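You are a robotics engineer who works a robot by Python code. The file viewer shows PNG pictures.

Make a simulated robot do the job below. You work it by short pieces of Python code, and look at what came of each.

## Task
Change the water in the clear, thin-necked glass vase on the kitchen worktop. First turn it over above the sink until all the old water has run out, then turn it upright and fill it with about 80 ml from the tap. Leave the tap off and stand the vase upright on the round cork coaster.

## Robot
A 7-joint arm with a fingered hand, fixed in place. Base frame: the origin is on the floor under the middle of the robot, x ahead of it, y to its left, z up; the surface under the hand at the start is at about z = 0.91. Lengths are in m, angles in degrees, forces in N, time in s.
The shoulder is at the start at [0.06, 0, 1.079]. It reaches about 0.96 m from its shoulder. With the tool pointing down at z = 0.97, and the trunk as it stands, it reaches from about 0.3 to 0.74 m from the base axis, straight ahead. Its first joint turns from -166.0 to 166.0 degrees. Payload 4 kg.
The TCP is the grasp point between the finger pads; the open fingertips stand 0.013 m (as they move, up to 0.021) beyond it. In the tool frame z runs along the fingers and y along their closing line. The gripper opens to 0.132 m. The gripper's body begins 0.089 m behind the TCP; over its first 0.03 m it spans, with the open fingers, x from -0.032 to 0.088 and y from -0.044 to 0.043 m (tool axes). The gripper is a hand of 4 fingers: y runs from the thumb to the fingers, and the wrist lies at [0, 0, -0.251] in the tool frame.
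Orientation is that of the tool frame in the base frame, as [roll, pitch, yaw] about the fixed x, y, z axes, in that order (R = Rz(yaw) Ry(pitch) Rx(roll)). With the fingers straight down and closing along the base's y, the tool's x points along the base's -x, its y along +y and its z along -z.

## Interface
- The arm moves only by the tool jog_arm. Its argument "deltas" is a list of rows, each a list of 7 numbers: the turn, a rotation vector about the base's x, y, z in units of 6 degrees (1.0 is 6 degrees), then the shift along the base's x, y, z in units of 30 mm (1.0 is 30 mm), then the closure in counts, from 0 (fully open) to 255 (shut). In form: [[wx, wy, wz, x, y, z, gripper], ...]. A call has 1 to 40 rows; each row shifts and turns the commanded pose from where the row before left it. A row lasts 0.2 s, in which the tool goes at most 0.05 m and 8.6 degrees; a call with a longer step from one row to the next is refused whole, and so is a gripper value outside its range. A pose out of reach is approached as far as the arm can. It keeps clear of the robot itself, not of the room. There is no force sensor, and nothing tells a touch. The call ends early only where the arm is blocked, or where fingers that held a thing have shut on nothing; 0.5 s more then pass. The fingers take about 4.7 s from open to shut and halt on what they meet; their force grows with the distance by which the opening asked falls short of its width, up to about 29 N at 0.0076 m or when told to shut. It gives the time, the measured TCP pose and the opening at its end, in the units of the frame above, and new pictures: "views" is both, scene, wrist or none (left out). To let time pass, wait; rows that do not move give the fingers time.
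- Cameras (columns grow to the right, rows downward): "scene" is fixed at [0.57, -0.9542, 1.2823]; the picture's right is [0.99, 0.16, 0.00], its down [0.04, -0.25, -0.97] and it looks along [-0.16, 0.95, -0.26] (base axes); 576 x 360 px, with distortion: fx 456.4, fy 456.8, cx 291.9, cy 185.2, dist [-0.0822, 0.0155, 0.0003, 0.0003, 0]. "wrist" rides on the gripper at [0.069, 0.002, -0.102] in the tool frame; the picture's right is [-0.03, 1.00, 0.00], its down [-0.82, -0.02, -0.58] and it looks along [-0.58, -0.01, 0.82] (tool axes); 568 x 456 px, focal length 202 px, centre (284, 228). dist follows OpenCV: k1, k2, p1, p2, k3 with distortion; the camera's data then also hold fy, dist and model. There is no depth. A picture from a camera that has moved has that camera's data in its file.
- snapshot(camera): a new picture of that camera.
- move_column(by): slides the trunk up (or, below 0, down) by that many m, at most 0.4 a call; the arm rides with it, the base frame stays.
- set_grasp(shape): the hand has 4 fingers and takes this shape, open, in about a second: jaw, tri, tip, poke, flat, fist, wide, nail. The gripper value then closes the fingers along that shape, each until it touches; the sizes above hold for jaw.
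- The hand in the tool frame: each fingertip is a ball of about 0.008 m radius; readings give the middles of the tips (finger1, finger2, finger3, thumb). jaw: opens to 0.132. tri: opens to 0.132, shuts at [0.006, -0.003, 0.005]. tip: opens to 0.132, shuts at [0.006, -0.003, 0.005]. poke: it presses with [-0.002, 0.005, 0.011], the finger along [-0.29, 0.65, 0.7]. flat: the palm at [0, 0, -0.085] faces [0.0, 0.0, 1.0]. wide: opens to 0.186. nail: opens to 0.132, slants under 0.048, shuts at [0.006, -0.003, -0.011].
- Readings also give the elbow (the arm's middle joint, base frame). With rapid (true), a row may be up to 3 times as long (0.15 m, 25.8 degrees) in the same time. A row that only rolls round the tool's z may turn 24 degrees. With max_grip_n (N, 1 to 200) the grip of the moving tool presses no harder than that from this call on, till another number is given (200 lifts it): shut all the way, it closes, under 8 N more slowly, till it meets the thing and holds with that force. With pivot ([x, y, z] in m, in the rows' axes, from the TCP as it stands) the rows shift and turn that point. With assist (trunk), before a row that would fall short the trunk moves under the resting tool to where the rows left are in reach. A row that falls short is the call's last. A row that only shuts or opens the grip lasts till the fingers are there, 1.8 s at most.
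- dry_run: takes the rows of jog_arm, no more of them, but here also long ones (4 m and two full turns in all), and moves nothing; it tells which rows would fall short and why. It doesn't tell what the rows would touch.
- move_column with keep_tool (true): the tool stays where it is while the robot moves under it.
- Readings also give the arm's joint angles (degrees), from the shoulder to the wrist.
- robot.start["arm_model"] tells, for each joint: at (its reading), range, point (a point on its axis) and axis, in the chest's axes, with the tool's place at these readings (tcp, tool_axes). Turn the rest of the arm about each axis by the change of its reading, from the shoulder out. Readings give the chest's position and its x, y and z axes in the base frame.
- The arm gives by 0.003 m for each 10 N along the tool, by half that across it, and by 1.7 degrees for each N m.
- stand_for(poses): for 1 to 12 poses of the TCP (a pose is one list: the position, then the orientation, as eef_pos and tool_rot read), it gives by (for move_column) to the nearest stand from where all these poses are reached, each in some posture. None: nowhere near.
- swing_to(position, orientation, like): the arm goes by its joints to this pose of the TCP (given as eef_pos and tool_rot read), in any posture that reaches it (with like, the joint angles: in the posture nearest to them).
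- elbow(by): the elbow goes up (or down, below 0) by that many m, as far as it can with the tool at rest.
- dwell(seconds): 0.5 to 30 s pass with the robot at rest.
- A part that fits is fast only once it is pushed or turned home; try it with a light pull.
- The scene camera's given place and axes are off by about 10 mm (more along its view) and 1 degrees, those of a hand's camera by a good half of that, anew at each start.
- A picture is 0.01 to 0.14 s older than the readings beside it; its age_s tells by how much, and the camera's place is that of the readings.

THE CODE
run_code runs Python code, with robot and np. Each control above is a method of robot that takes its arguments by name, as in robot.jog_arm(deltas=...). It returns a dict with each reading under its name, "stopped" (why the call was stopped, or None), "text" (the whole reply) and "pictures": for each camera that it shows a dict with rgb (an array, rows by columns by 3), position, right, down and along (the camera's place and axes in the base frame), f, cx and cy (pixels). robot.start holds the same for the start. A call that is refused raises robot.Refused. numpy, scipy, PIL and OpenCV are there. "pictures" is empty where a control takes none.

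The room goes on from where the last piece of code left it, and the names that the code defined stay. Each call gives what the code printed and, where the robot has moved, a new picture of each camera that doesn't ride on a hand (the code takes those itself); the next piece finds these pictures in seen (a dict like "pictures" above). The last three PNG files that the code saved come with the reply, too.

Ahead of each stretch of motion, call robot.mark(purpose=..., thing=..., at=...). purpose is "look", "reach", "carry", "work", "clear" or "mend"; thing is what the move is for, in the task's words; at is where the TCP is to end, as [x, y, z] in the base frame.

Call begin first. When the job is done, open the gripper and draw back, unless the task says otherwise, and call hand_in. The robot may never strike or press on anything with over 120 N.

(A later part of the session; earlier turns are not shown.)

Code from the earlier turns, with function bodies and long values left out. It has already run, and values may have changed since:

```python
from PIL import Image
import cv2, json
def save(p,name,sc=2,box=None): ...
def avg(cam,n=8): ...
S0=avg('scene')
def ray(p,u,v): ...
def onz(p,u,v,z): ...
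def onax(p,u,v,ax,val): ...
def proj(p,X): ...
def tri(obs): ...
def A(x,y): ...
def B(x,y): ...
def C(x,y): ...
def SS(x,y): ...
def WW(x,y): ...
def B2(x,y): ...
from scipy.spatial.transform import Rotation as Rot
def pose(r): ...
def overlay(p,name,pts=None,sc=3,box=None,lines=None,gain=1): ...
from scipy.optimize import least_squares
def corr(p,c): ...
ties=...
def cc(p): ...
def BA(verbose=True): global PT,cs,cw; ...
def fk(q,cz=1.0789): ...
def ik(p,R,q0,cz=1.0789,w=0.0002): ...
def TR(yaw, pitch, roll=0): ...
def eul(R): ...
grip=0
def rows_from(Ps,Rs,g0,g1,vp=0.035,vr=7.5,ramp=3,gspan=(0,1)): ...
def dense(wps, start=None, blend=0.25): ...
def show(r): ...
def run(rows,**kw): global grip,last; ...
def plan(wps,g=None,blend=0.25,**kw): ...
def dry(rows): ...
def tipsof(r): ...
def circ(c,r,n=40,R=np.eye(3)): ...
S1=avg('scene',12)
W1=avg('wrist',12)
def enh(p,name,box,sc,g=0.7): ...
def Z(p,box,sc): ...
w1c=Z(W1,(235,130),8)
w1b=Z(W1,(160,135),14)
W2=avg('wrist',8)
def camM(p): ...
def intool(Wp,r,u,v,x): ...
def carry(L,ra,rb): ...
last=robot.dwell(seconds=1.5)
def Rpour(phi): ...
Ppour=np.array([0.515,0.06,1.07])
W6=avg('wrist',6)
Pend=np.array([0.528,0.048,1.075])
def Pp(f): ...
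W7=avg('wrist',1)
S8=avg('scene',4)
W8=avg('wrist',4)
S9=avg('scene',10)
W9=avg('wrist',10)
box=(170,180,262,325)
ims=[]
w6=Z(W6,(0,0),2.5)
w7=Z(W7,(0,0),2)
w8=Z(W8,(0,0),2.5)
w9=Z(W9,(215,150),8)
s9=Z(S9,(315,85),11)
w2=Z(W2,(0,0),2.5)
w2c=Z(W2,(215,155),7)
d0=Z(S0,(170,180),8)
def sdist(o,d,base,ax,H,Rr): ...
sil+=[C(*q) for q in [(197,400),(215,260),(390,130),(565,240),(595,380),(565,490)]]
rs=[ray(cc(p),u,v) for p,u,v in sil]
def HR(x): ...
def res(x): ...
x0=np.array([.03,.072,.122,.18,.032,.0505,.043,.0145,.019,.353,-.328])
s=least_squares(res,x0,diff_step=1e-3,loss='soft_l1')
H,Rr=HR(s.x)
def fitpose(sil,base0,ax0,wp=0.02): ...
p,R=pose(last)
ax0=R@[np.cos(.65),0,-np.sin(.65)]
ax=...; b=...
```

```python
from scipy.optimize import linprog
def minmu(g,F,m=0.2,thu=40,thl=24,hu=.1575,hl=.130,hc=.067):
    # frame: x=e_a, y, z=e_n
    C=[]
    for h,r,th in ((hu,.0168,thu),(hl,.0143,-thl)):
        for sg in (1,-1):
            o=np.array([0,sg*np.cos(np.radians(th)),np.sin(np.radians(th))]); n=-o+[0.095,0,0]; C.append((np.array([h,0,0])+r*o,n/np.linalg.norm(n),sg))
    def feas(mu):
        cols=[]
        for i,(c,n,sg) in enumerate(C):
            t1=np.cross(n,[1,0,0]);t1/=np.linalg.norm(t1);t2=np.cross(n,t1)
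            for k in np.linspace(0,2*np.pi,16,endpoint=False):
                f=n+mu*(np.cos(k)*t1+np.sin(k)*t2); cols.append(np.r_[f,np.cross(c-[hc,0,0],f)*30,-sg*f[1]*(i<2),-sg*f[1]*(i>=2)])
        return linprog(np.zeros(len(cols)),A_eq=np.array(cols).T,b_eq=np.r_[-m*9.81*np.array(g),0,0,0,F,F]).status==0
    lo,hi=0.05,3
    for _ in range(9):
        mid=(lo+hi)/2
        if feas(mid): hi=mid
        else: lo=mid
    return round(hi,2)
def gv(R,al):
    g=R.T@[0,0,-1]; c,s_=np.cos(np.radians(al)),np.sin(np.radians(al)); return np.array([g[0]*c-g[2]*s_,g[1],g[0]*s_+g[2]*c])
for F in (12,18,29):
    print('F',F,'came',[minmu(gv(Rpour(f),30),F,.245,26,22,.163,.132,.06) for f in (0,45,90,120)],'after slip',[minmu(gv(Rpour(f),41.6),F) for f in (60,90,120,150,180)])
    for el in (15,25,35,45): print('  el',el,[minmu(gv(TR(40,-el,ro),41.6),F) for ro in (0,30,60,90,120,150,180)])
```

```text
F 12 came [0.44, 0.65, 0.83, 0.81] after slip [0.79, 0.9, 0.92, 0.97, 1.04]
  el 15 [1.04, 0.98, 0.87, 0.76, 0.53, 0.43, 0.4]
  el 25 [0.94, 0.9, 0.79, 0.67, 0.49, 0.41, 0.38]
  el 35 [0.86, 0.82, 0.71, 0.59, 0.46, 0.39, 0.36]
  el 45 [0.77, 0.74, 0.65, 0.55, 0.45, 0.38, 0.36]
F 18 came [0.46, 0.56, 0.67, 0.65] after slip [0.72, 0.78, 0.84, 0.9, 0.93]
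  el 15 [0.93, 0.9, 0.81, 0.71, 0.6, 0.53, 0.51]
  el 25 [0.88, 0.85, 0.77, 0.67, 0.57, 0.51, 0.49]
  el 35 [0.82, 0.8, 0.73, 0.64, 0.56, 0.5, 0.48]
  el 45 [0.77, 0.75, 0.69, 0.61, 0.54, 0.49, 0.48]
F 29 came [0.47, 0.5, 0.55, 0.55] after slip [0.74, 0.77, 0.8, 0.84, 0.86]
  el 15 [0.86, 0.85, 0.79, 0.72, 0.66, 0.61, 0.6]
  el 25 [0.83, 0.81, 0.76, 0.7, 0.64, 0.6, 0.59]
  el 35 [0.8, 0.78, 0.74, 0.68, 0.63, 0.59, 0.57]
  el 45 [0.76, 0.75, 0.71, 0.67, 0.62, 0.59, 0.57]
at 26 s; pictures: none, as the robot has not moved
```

```python
last=robot.dwell(seconds=2.5); show(last); print(last['fingertips'])
W10=avg('wrist',3); enh(W10,'b.png',(215,110,355,320),5,0.7)
bt=R.T@(b-p); at=R.T@ax
wps=[([0.520,0.030,1.125],TR(40,-27,-25)),([0.512,0.010,1.14],TR(40,-31,-65)),([0.508,0.0,1.13],TR(40,-27,-105)),([0.512,0.0,1.10],TR(40,-14,-140)),([0.535,0.022,1.05],TR(40,13,-166)),([0.575,0.062,1.0],TR(40,41,-180))]
P_,R_=dense(wps,blend=0.5)
tapc=np.array([[0.6374,0.12,z] for z in np.linspace(1.116,1.165,8)]+[[0.732-0.0945*np.cos(t),0.121,1.165+0.0945*np.sin(t)] for t in np.linspace(0,np.pi,30)]+[[0.8266,0.122,z] for z in np.linspace(.92,1.165,25)])
def clr(P_,R_,sph): return min(np.min(np.linalg.norm(tapc-(P+Rm@c),axis=1))-r-0.013 for P,Rm in zip(P_[::3],R_[::3]) for c,r in sph)
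print('vase-tap',clr(P_,R_,[(bt+at*.04,.053),(bt+at*.07,.047)]),'cam-tap',clr(P_,R_,[(np.array([.073,0,-.108]),.025)]),'wrist z',min((P-.251*Rm[:,2])[2] for P,Rm in zip(P_,R_)))
rows=plan(wps,blend=0.5,vr=6); dry(rows)
q=np.array(last['joint angles'])
for P,Rm in wps: q,e=ik(np.array(P),Rm,q); print(q.round(0),round(e,3))
```

```text
{'stopped': None, 'time_s': 28.8, 'eef_pos': [0.5289, 0.0466, 1.0751], 'tool_rot': [-1.4, 74.9, 38.5], 'grip_width': 0.0287, 'joint angles': [42.6, 42.4, 23.5, 140.4, 114.3, 91.0, 82.7], 'elbow': [0.2738, -0.1764, 1.3308], 'chest position': [-0.0013, 0.0005, 1.0794]}
[[0.0177, 0.0186, 0.0033], [-0.0181, 0.0195, 0.0036], [-0.0179, -0.0184, 0.003], [0.0189, -0.0192, 0.003]]
vase-tap 0.019828585550895166 cam-tap 0.08081437183483998 wrist z 1.0097328869084226
38 every row is in reach
fingertips at the last pose, as now bent (base frame): [[0.598, 0.057, 1.013], [0.58, 0.042, 0.985], [0.556, 0.07, 0.985], [0.574, 0.086, 1.013]]
[ 43.  43.  24. 139. 113. 102.  59.] 0.0
[ 41.  42.  19. 138. 112. 109.  22.] 0.0
[ 39.  39.  12. 139. 111. 109. -15.] 0.0
[ 35.  34.   5. 140. 110.  99. -45.] 0.0
[ 26.  22.   1. 138. 110.  69. -58.] 0.0
[ 11.  19.   2. 126.  93.  34. -41.] 0.0
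at 29 s; pictures: scene, b.png
```

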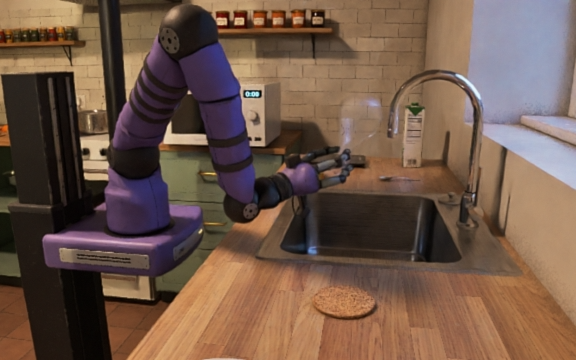

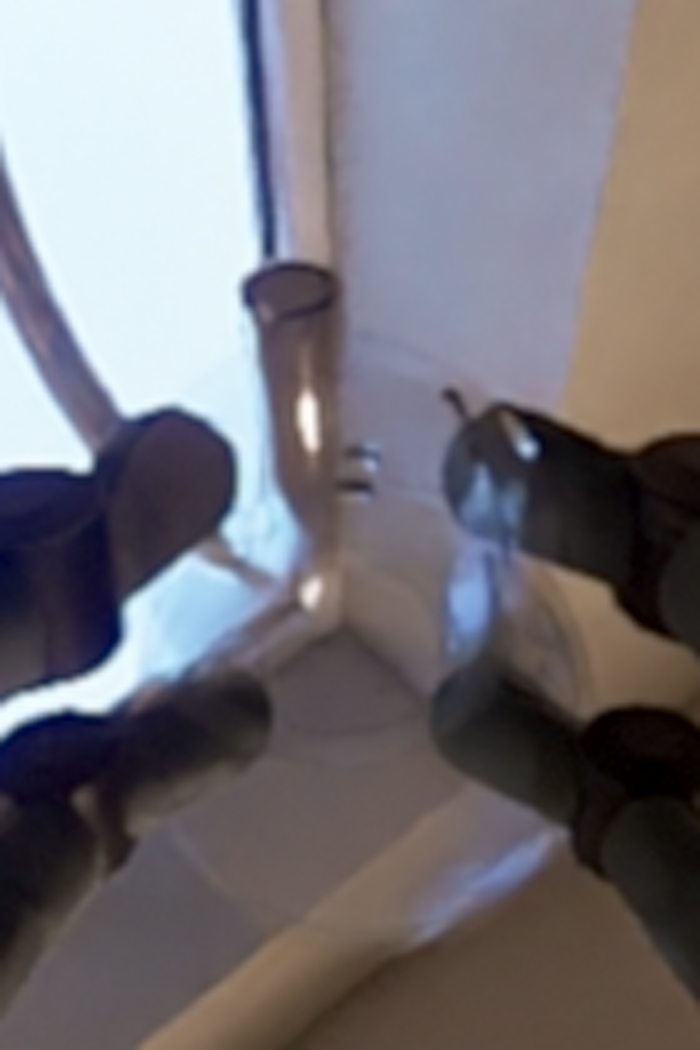

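```python
ims=[]
for i in range(4):
    last=robot.dwell(seconds=1.1); Wx=avg('wrist',1); ims.append(cv2.resize(np.clip(Wx['rgb'][0:320,215:355]*1.4,0,255),None,fx=3,fy=3,interpolation=cv2.INTER_CUBIC))
Image.fromarray(np.clip(np.hstack(ims),0,255).astype(np.uint8)).save('a.png'); show(last)
print([round(clr(P_[i:i+1],R_[i:i+1],[(bt+at*.04,.053),(bt+at*.07,.047)]),3) for i in range(0,361,20)])
```

```text
{'stopped': None, 'time_s': 33.2, 'eef_pos': [0.5289, 0.0466, 1.0751], 'tool_rot': [-1.4, 74.9, 38.5], 'grip_width': 0.0283, 'joint angles': [42.6, 42.4, 23.5, 140.4, 114.3, 91.0, 82.7], 'elbow': [0.2738, -0.1764, 1.3308], 'chest position': [-0.0013, 0.0005, 1.0794]}
[np.float64(0.02), np.float64(0.035), np.float64(0.051), np.float64(0.064), np.float64(0.073), np.float64(0.077), np.float64(0.077), np.float64(0.073), np.float64(0.066), np.float64(0.058), np.float64(0.05), np.float64(0.046), np.float64(0.052), np.float64(0.068), np.float64(0.091), np.float64(0.107), np.float64(0.123), np.float64(0.137), np.float64(0.15)]
at 33 s; pictures: scene, a.png
```

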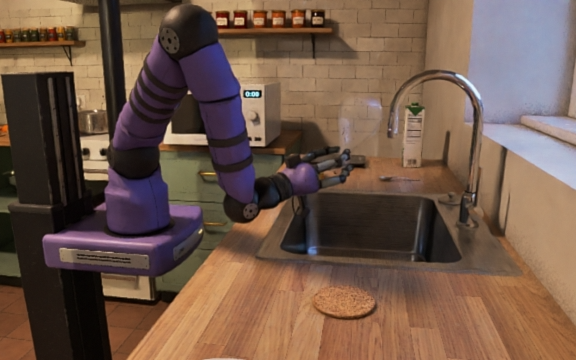

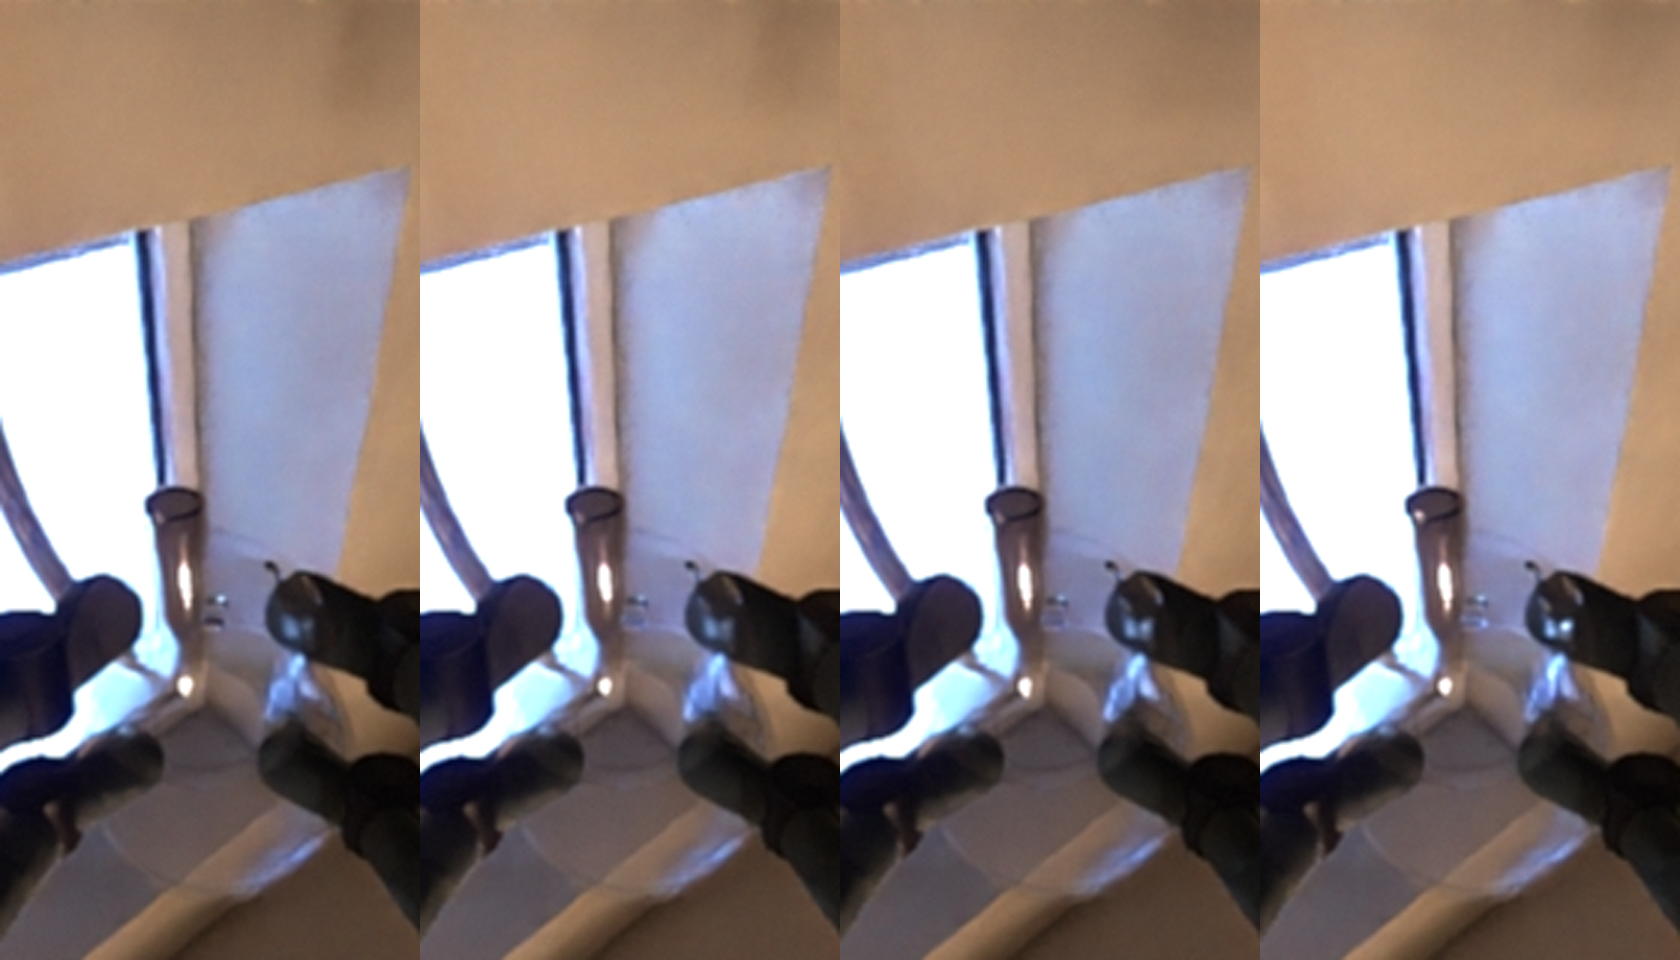

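```python
rows=plan(wps,blend=0.5,vr=6.1,ramp=5); print(len(rows)); assert len(rows)<=40
robot.mark(purpose='work',thing='turn the vase upright',at=wps[-1][0])
run(rows); print(last['fingertips'])
S11=avg('scene',8);W11=avg('wrist',8);r11=last
def vlines(b,ax):
    u=np.cross(ax,[0.3,1,0.1]);u/=np.linalg.norm(u);M=np.stack([u,np.cross(ax,u),ax],1); return [circ(b+ax*h,r,30,M) for h,r in zip(H,Rr)]
p,R=pose(last); L=vlines(p+R@bt,R@at)
overlay(cc(W11),'a.png',None,2.5,gain=1.2,lines=L);enh(W11,'b.png',(215,150,355,320),8,0.8);enh(S11,'c.png',(320,140,420,270),9,0.6)
```

```text
39
{'stopped': None, 'time_s': 41.4, 'eef_pos': [0.5753, 0.0627, 1.0004], 'tool_rot': [-179.8, -49.0, 39.7], 'grip_width': 0.0269, 'joint angles': [24.1, 19.8, 17.3, 126.5, 92.0, 29.4, -41.9], 'elbow': [0.2089, -0.0553, 1.4151], 'chest position': [-0.0012, 0.0005, 1.0791]}
[[0.0181, 0.0199, 0.0034], [-0.0181, 0.0195, 0.0036], [-0.0177, -0.0171, 0.0044], [0.0179, -0.0195, 0.0039]]
at 41 s; pictures: scene, a.png, b.png, c.png
```

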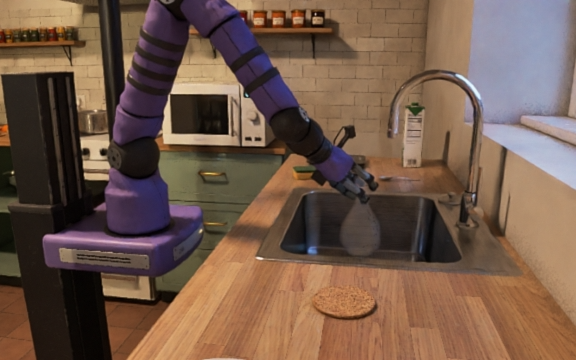

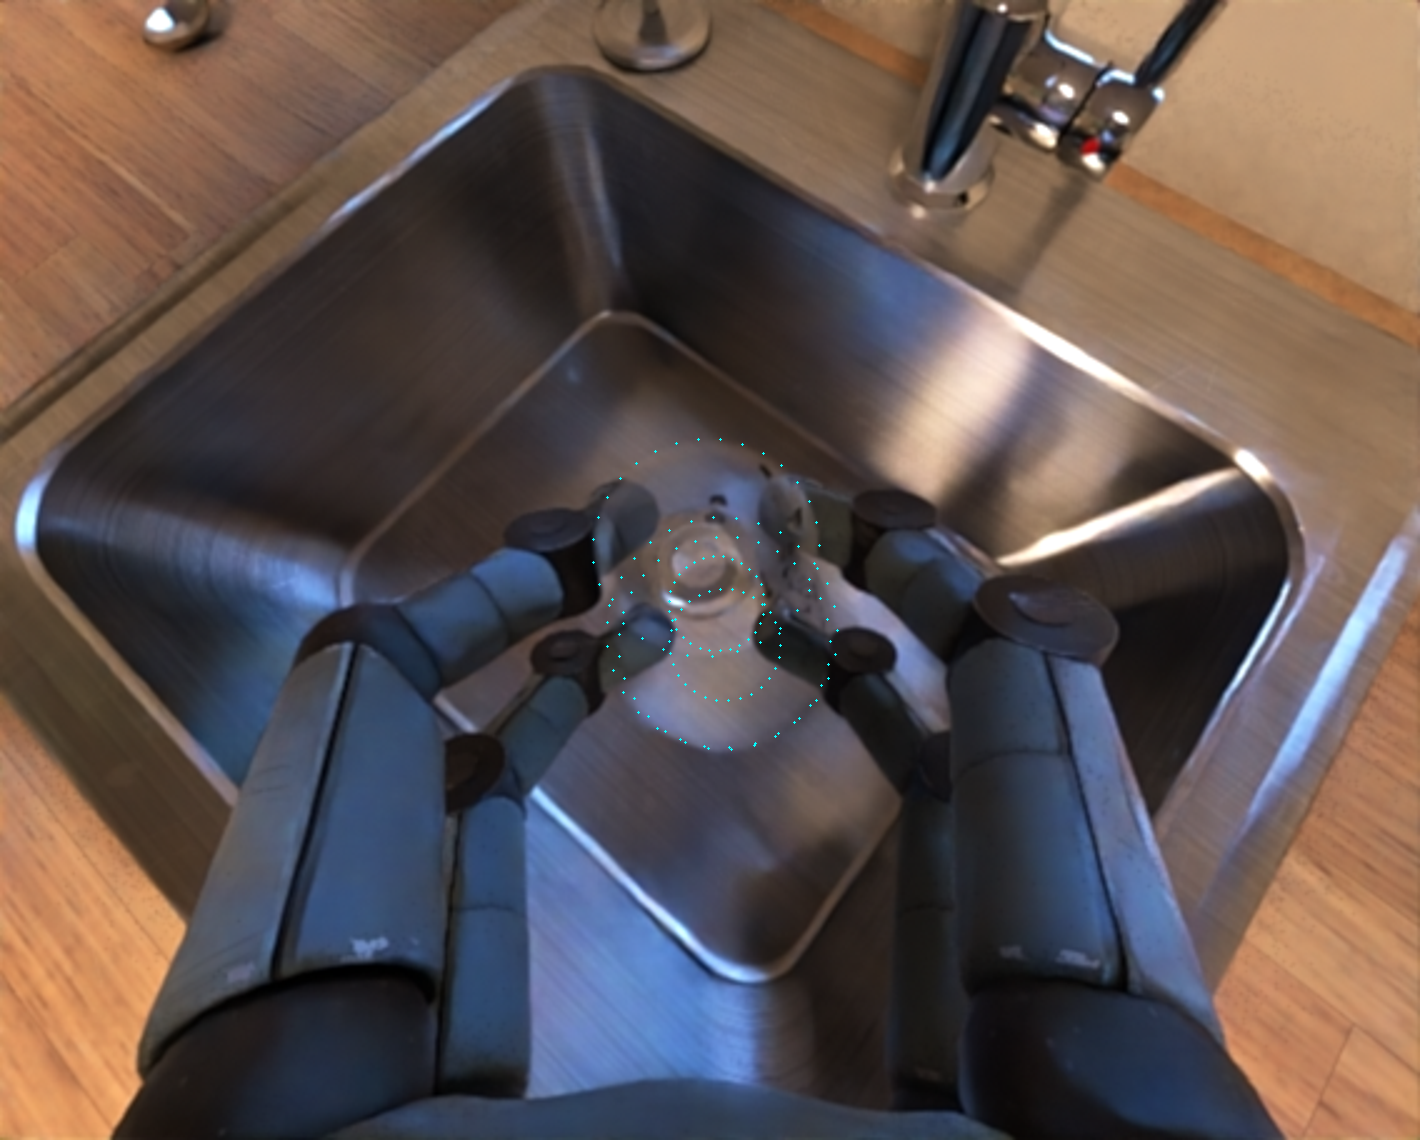

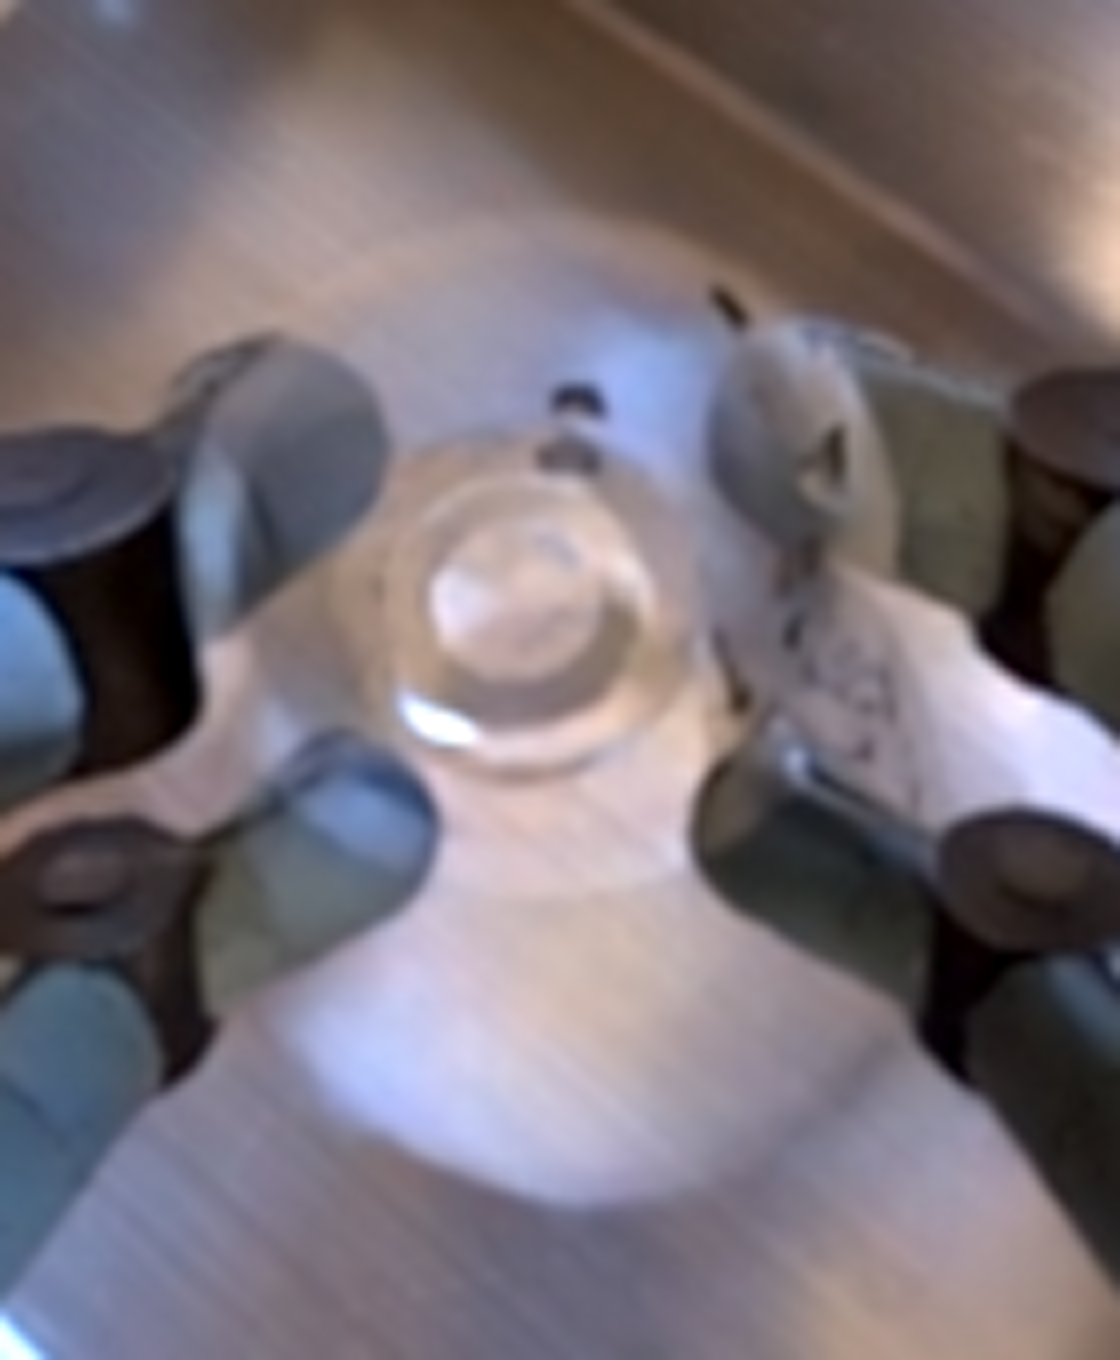

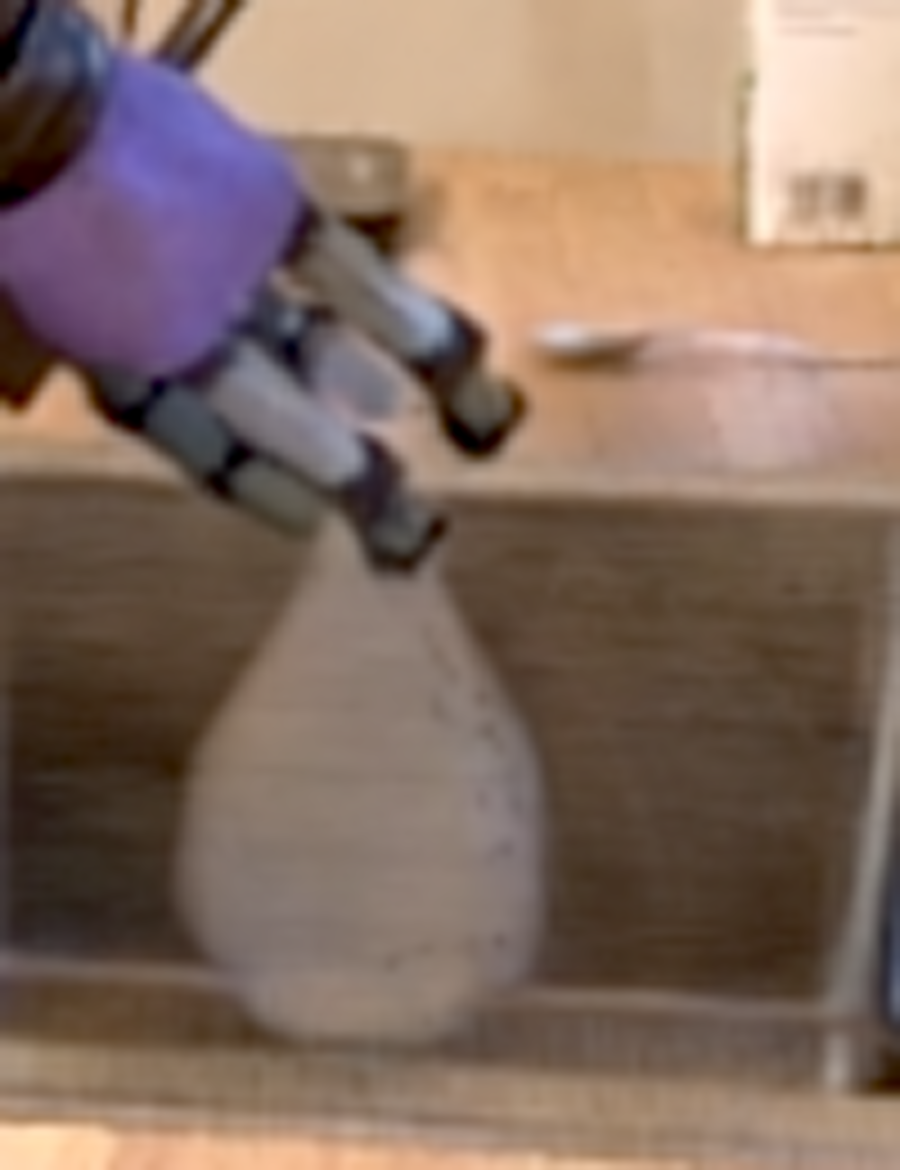

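```python
def crop(p,box,sc,g=0.8):
    a=np.asarray(p['rgb'],float)[box[1]:box[3],box[0]:box[2]]; lo,hi=np.percentile(a,[0.5,99.7]); a=np.clip((a-lo)/(hi-lo),0,1)**g*255
    return np.clip(cv2.resize(a,None,fx=sc,fy=sc,interpolation=cv2.INTER_CUBIC),0,255).astype(np.uint8)
Image.fromarray(np.hstack([crop(W6,(390,180,462,252),10),crop(W2,(153,145,193,185),18)])).save('a.png')
enh(W11,'b.png',(345,0,505,100),9,0.8)
w11=Z(W11,(215,150),8);s11=Z(S11,(320,140),9)
p,R=pose(last)
sil11=[w11(*q) for q in [(178,520),(200,650),(225,390),(370,255),(600,212),(810,335),(895,520),(520,900),(260,1040),(400,1150),(580,1212),(720,1185),(900,1045),(915,740)]]+[s11(*q) for q in [(320,545),(260,655),(195,760),(172,885),(205,965),(260,1025),(350,1045),(450,1035),(525,975),(548,850),(535,750),(480,655),(442,580)]]
b,ax=fitpose(sil11,p+R@bt,R@at); print(b,ax,b+ax*H[-1],R.T@ax)
overlay(cc(S11),'c.png',None,9,(320,140,420,270),lines=vlines(b,ax),gain=1.8)
for z in (.74,.745,.75): print(onz(cc(W11),*w11(522,632)[1:],z),onz(cc(W6),*w6(1064,542)[1:],z),onz(cc(W2),*w2(433,412)[1:],z),onz(cc(W1),*w1b(395,354)[1:],z))
```

```text
[  0.4   0.1   0.1   0.2   0.4   0.2   0.7 -37.2   1.3  -1.   -0.3  -0.1
   2.   -1.6   0.7  -0.5  -0.4   0.5   1.4  -0.3  -1.8  -1.    2.   -0.3
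  -0.1  -0.7   0.2  -0.    0.   -0.1  -0.    0.1   0.1]
[0.5737 0.0605 0.8514] [0.0038 0.0164 0.9999] [0.5744 0.0635 1.0324] [ 0.7634 -0.0124 -0.6458]
[0.6179 0.117  0.74  ] [0.6239 0.1222 0.74  ] [0.6258 0.1274 0.74  ] [0.6265 0.123  0.74  ]
[0.617 0.116 0.745] [0.6227 0.1203 0.745 ] [0.622  0.1218 0.745 ] [0.6223 0.1176 0.745 ]
[0.6162 0.115  0.75  ] [0.6214 0.1184 0.75  ] [0.6181 0.1161 0.75  ] [0.618  0.1123 0.75  ]
at 41 s; pictures: a.png, b.png, c.png
```

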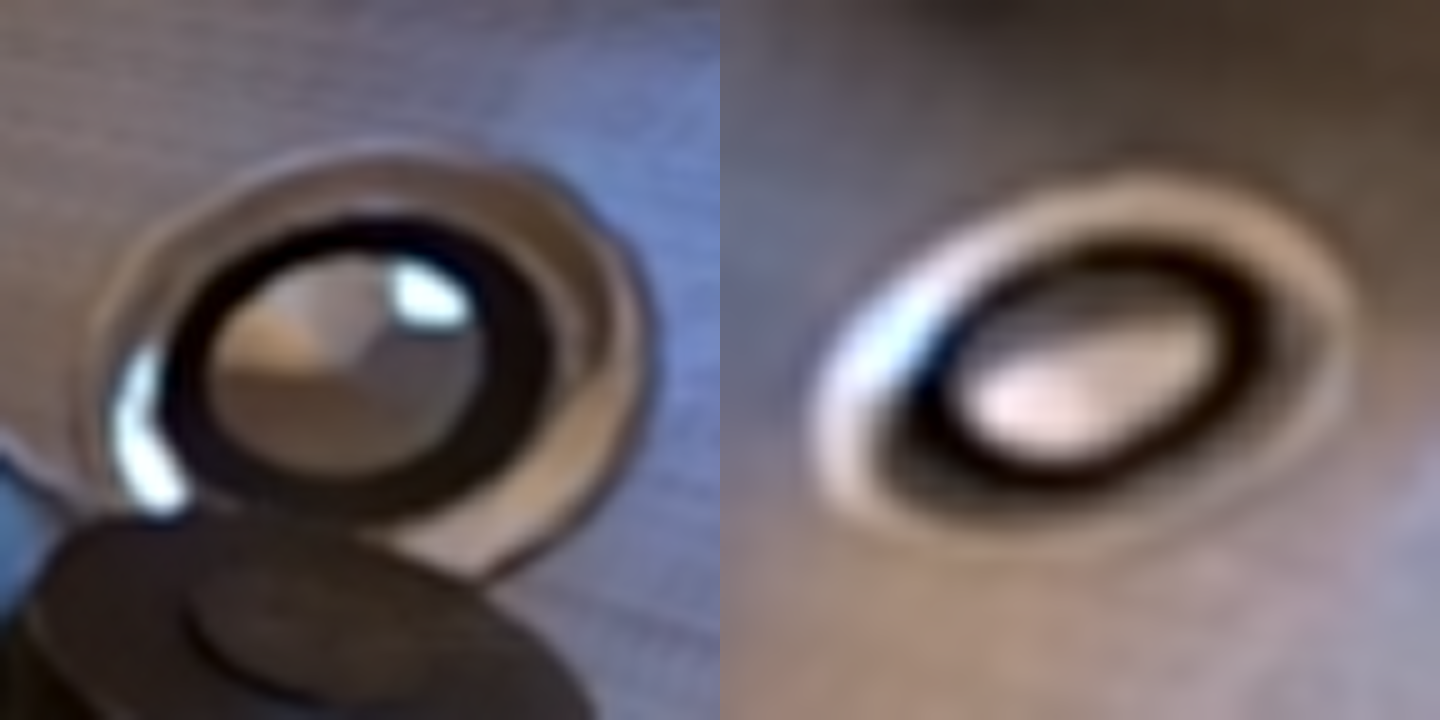

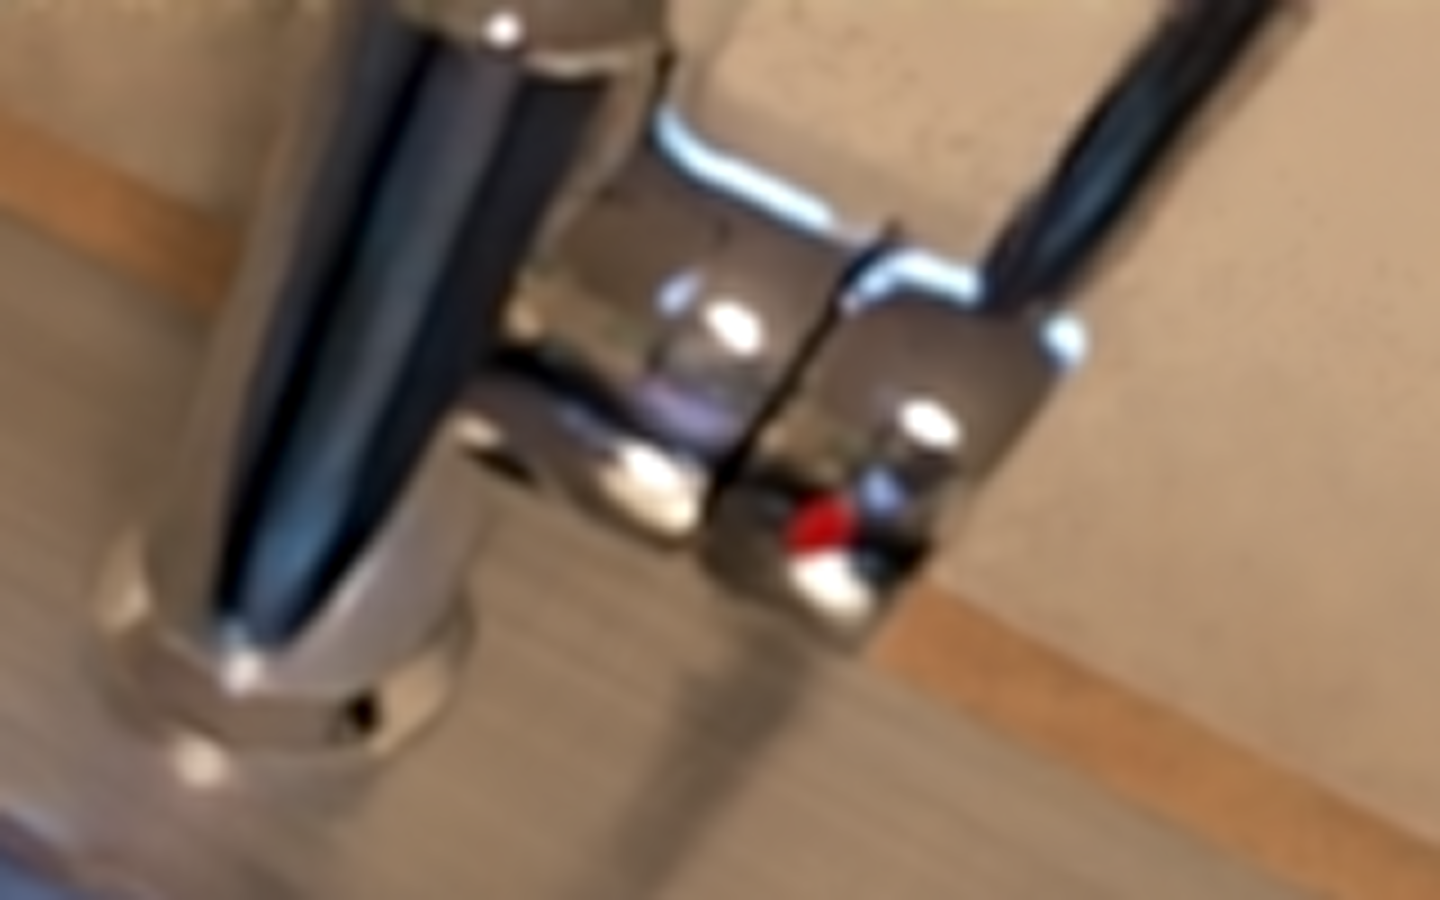

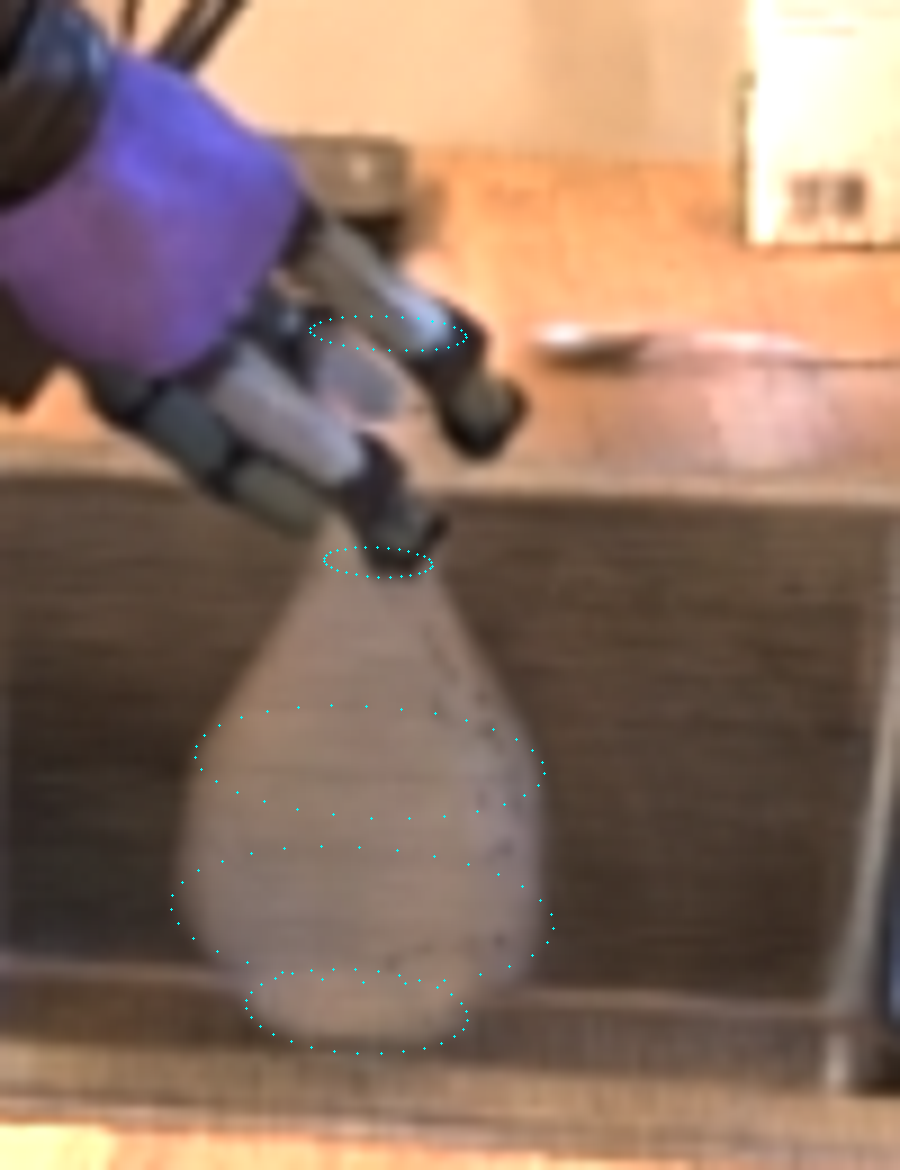

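```python
del sil11[7]
p,R=pose(last); b,ax=fitpose(sil11,b,ax); bt=R.T@(b-p); at=R.T@ax; print(b,ax)
Rset=Rot.from_rotvec(np.cross(ax,[0,0,1])).as_matrix()@R
SP=np.array([0.6374,0.1205])
def Pset(z): return np.r_[SP,z]-Rset@bt
wps=[(Pset(0.785)-[0.004,0.004,0],Rset),(Pset(0.754),Rset)]
P_,R_=dense(wps); print('cam-tap',clr(P_,R_,[(np.array([.073,0,-.108]),.025)]),Pset(0.744))
robot.mark(purpose='carry',thing='glass vase into the sink under the spout',at=Pset(0.744).tolist())
run(plan(wps,vp=0.014,ramp=4)); print(Pset(0.754),last['fingertips'])
S12=avg('scene',6);W12=avg('wrist',6);r12=last
p,R=pose(last); print(p+R@bt,R@at); L=vlines(p+R@bt,R@at)
vert=np.array([np.r_[SP,z] for z in np.linspace(.74,1.17,40)])
overlay(cc(W12),'a.png',None,2.5,gain=1.2,lines=L[-1:]+[circ([.622,.121,.744],.042)]);overlay(cc(S12),'b.png',None,5,(300,60,500,280),lines=L[-1:]+[vert],gain=1.5);overlay(cc(W7),'c.png',None,5,(100,60,280,200),lines=[vert,circ(np.r_[SP,1.116],.012)])
```

```text
[ 0.4  0.1  0.1  0.   0.3  0.2  0.7  1.1 -1.3 -0.4 -0.   2.2 -1.3  0.7
 -0.7 -0.6  0.2  1.2 -0.4 -1.8 -0.8  2.2 -0.1  0.1 -0.6  0.2  0.   0.
 -0.   0.   0.  -0.1]
[0.5734 0.0607 0.8514] [0.006  0.0161 0.9999]
cam-tap 0.03191128893286952 [0.6384 0.1201 0.893 ]
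{'stopped': None, 'time_s': 44.3, 'eef_pos': [0.6375, 0.1201, 0.9031], 'tool_rot': [-179.4, -49.8, 39.3], 'grip_width': 0.0269, 'joint angles': [12.8, 38.8, 15.4, 117.1, 119.3, 26.3, -67.6], 'elbow': [0.3153, -0.0443, 1.3454], 'chest position': [-0.0011, 0.0005, 1.0796]}
[0.6384 0.1201 0.903 ] [[0.0181, 0.0199, 0.0034], [-0.0181, 0.0195, 0.0036], [-0.0177, -0.0171, 0.0044], [0.0179, -0.0195, 0.0039]]
[0.6368 0.12   0.7541] [-0.0019  0.0037  1.    ]
at 44 s; pictures: scene, a.png, b.png, c.png
```

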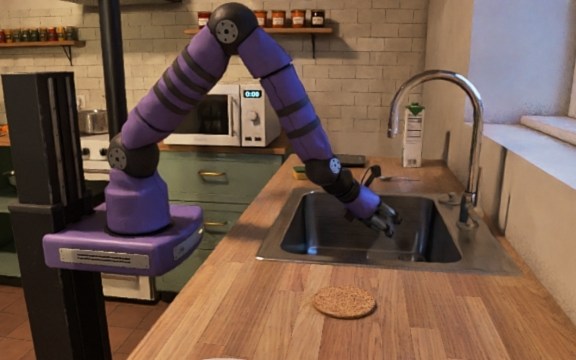

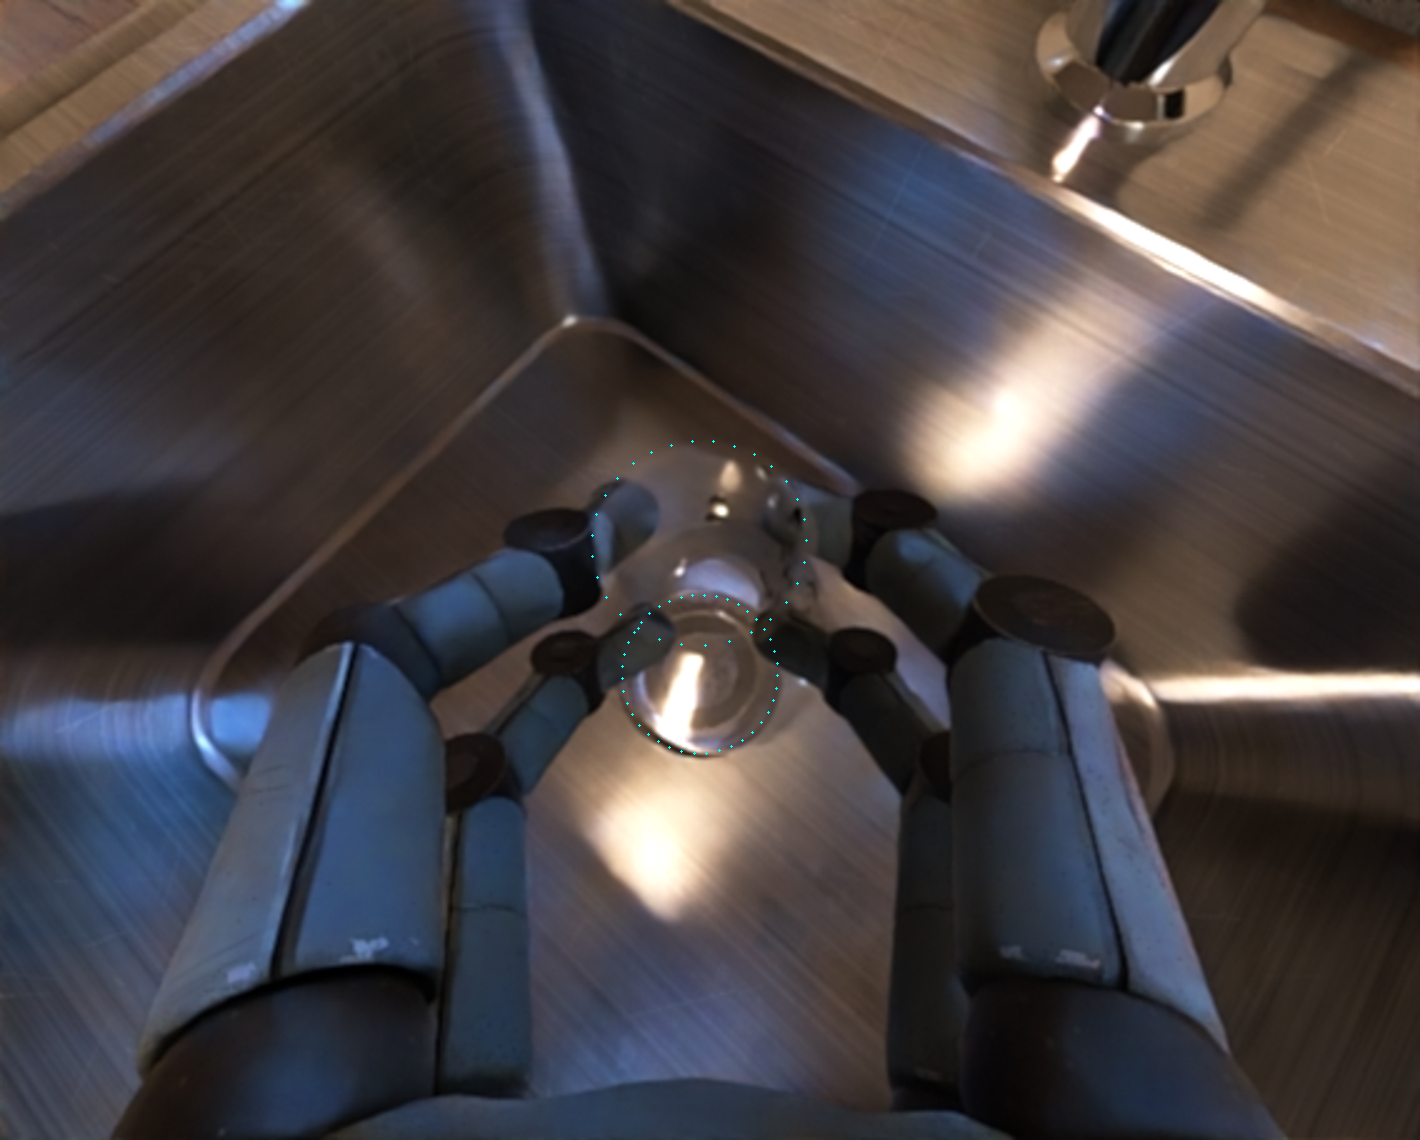

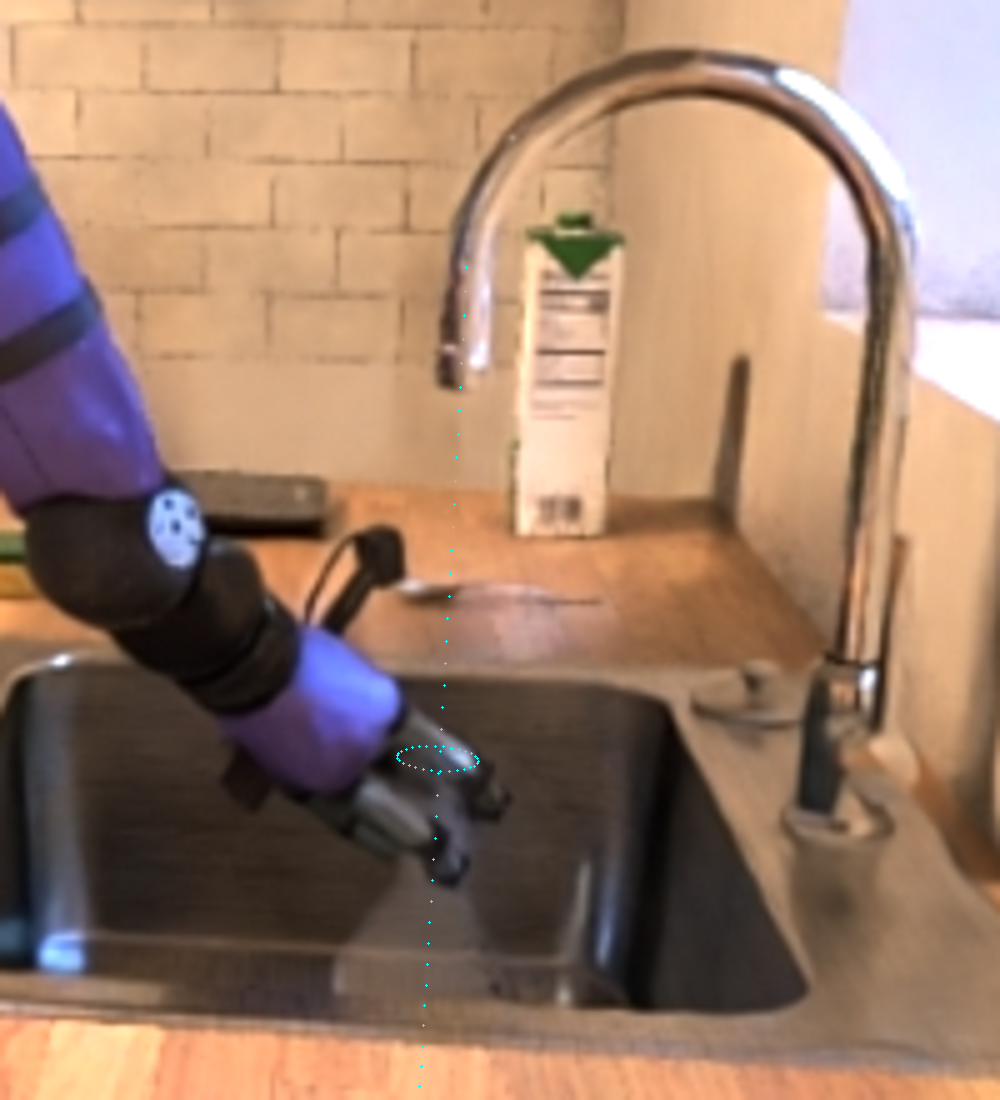

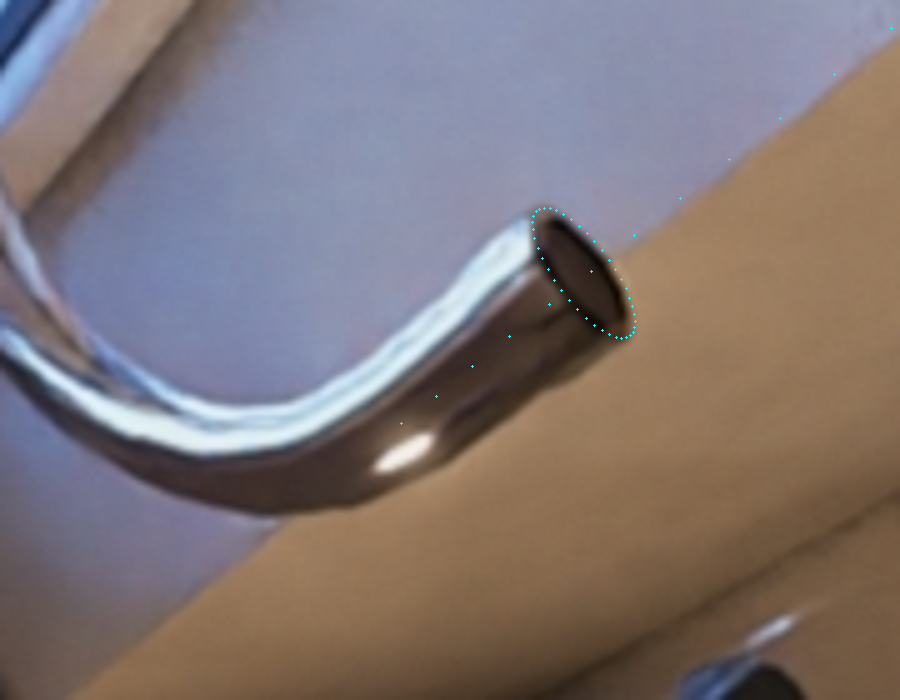

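```python
def flow(Wa,Wb,box):
    a=cv2.GaussianBlur(Wa['rgb'].mean(2).astype(np.float32),(0,0),.7);b_=cv2.GaussianBlur(Wb['rgb'].mean(2).astype(np.float32),(0,0),.7)
    M=np.array([[1,0,box[0]],[0,1,box[1]]],np.float32)
    try: c,M=cv2.findTransformECC(a[box[1]:box[3],box[0]:box[2]],b_,M,cv2.MOTION_TRANSLATION,(3,50,1e-5),None,1); return (M[:,2]-box[:2]).round(2)
    except Exception as e: return None
def down(dz,dx=0,dy=0,n=3): return run([[0,0,0,dx/n/.03,dy/n/.03,-dz/n/.03,grip]]*n)
down(0.011,0.001,0.0003,5)
W13=avg('wrist',6); p,R=pose(last); print(p+R@bt,R@at,last['fingertips'])
bx=[(280,194,294,211),(198,200,245,225),(335,190,380,215),(208,250,245,272),(328,248,362,272)]
print([flow(W12,W13,q) for q in bx])
Image.fromarray(np.hstack([crop(W12,(215,160,355,320),6),crop(W13,(215,160,355,320),6)])).save('a.png')
```

```text
{'stopped': None, 'time_s': 45.6, 'eef_pos': [0.6381, 0.1215, 0.891], 'tool_rot': [-179.3, -49.8, 39.3], 'grip_width': 0.0269, 'joint angles': [11.9, 40.2, 14.2, 117.0, 121.2, 27.4, -69.8], 'elbow': [0.3225, -0.0469, 1.3365], 'chest position': [-0.0012, 0.0006, 1.0796]}
[0.6373 0.1215 0.742 ] [-0.0012  0.0028  1.    ] [[0.0181, 0.0199, 0.0034], [-0.0181, 0.0195, 0.0036], [-0.0177, -0.0171, 0.0044], [0.0179, -0.0195, 0.0039]]
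[array([-0.54, -0.13]), array([-0. ,  0.3]), array([ 0.83, -2.11]), array([-0.04, -0.11]), array([-0.01, -0.01])]
at 46 s; pictures: scene, a.png
```

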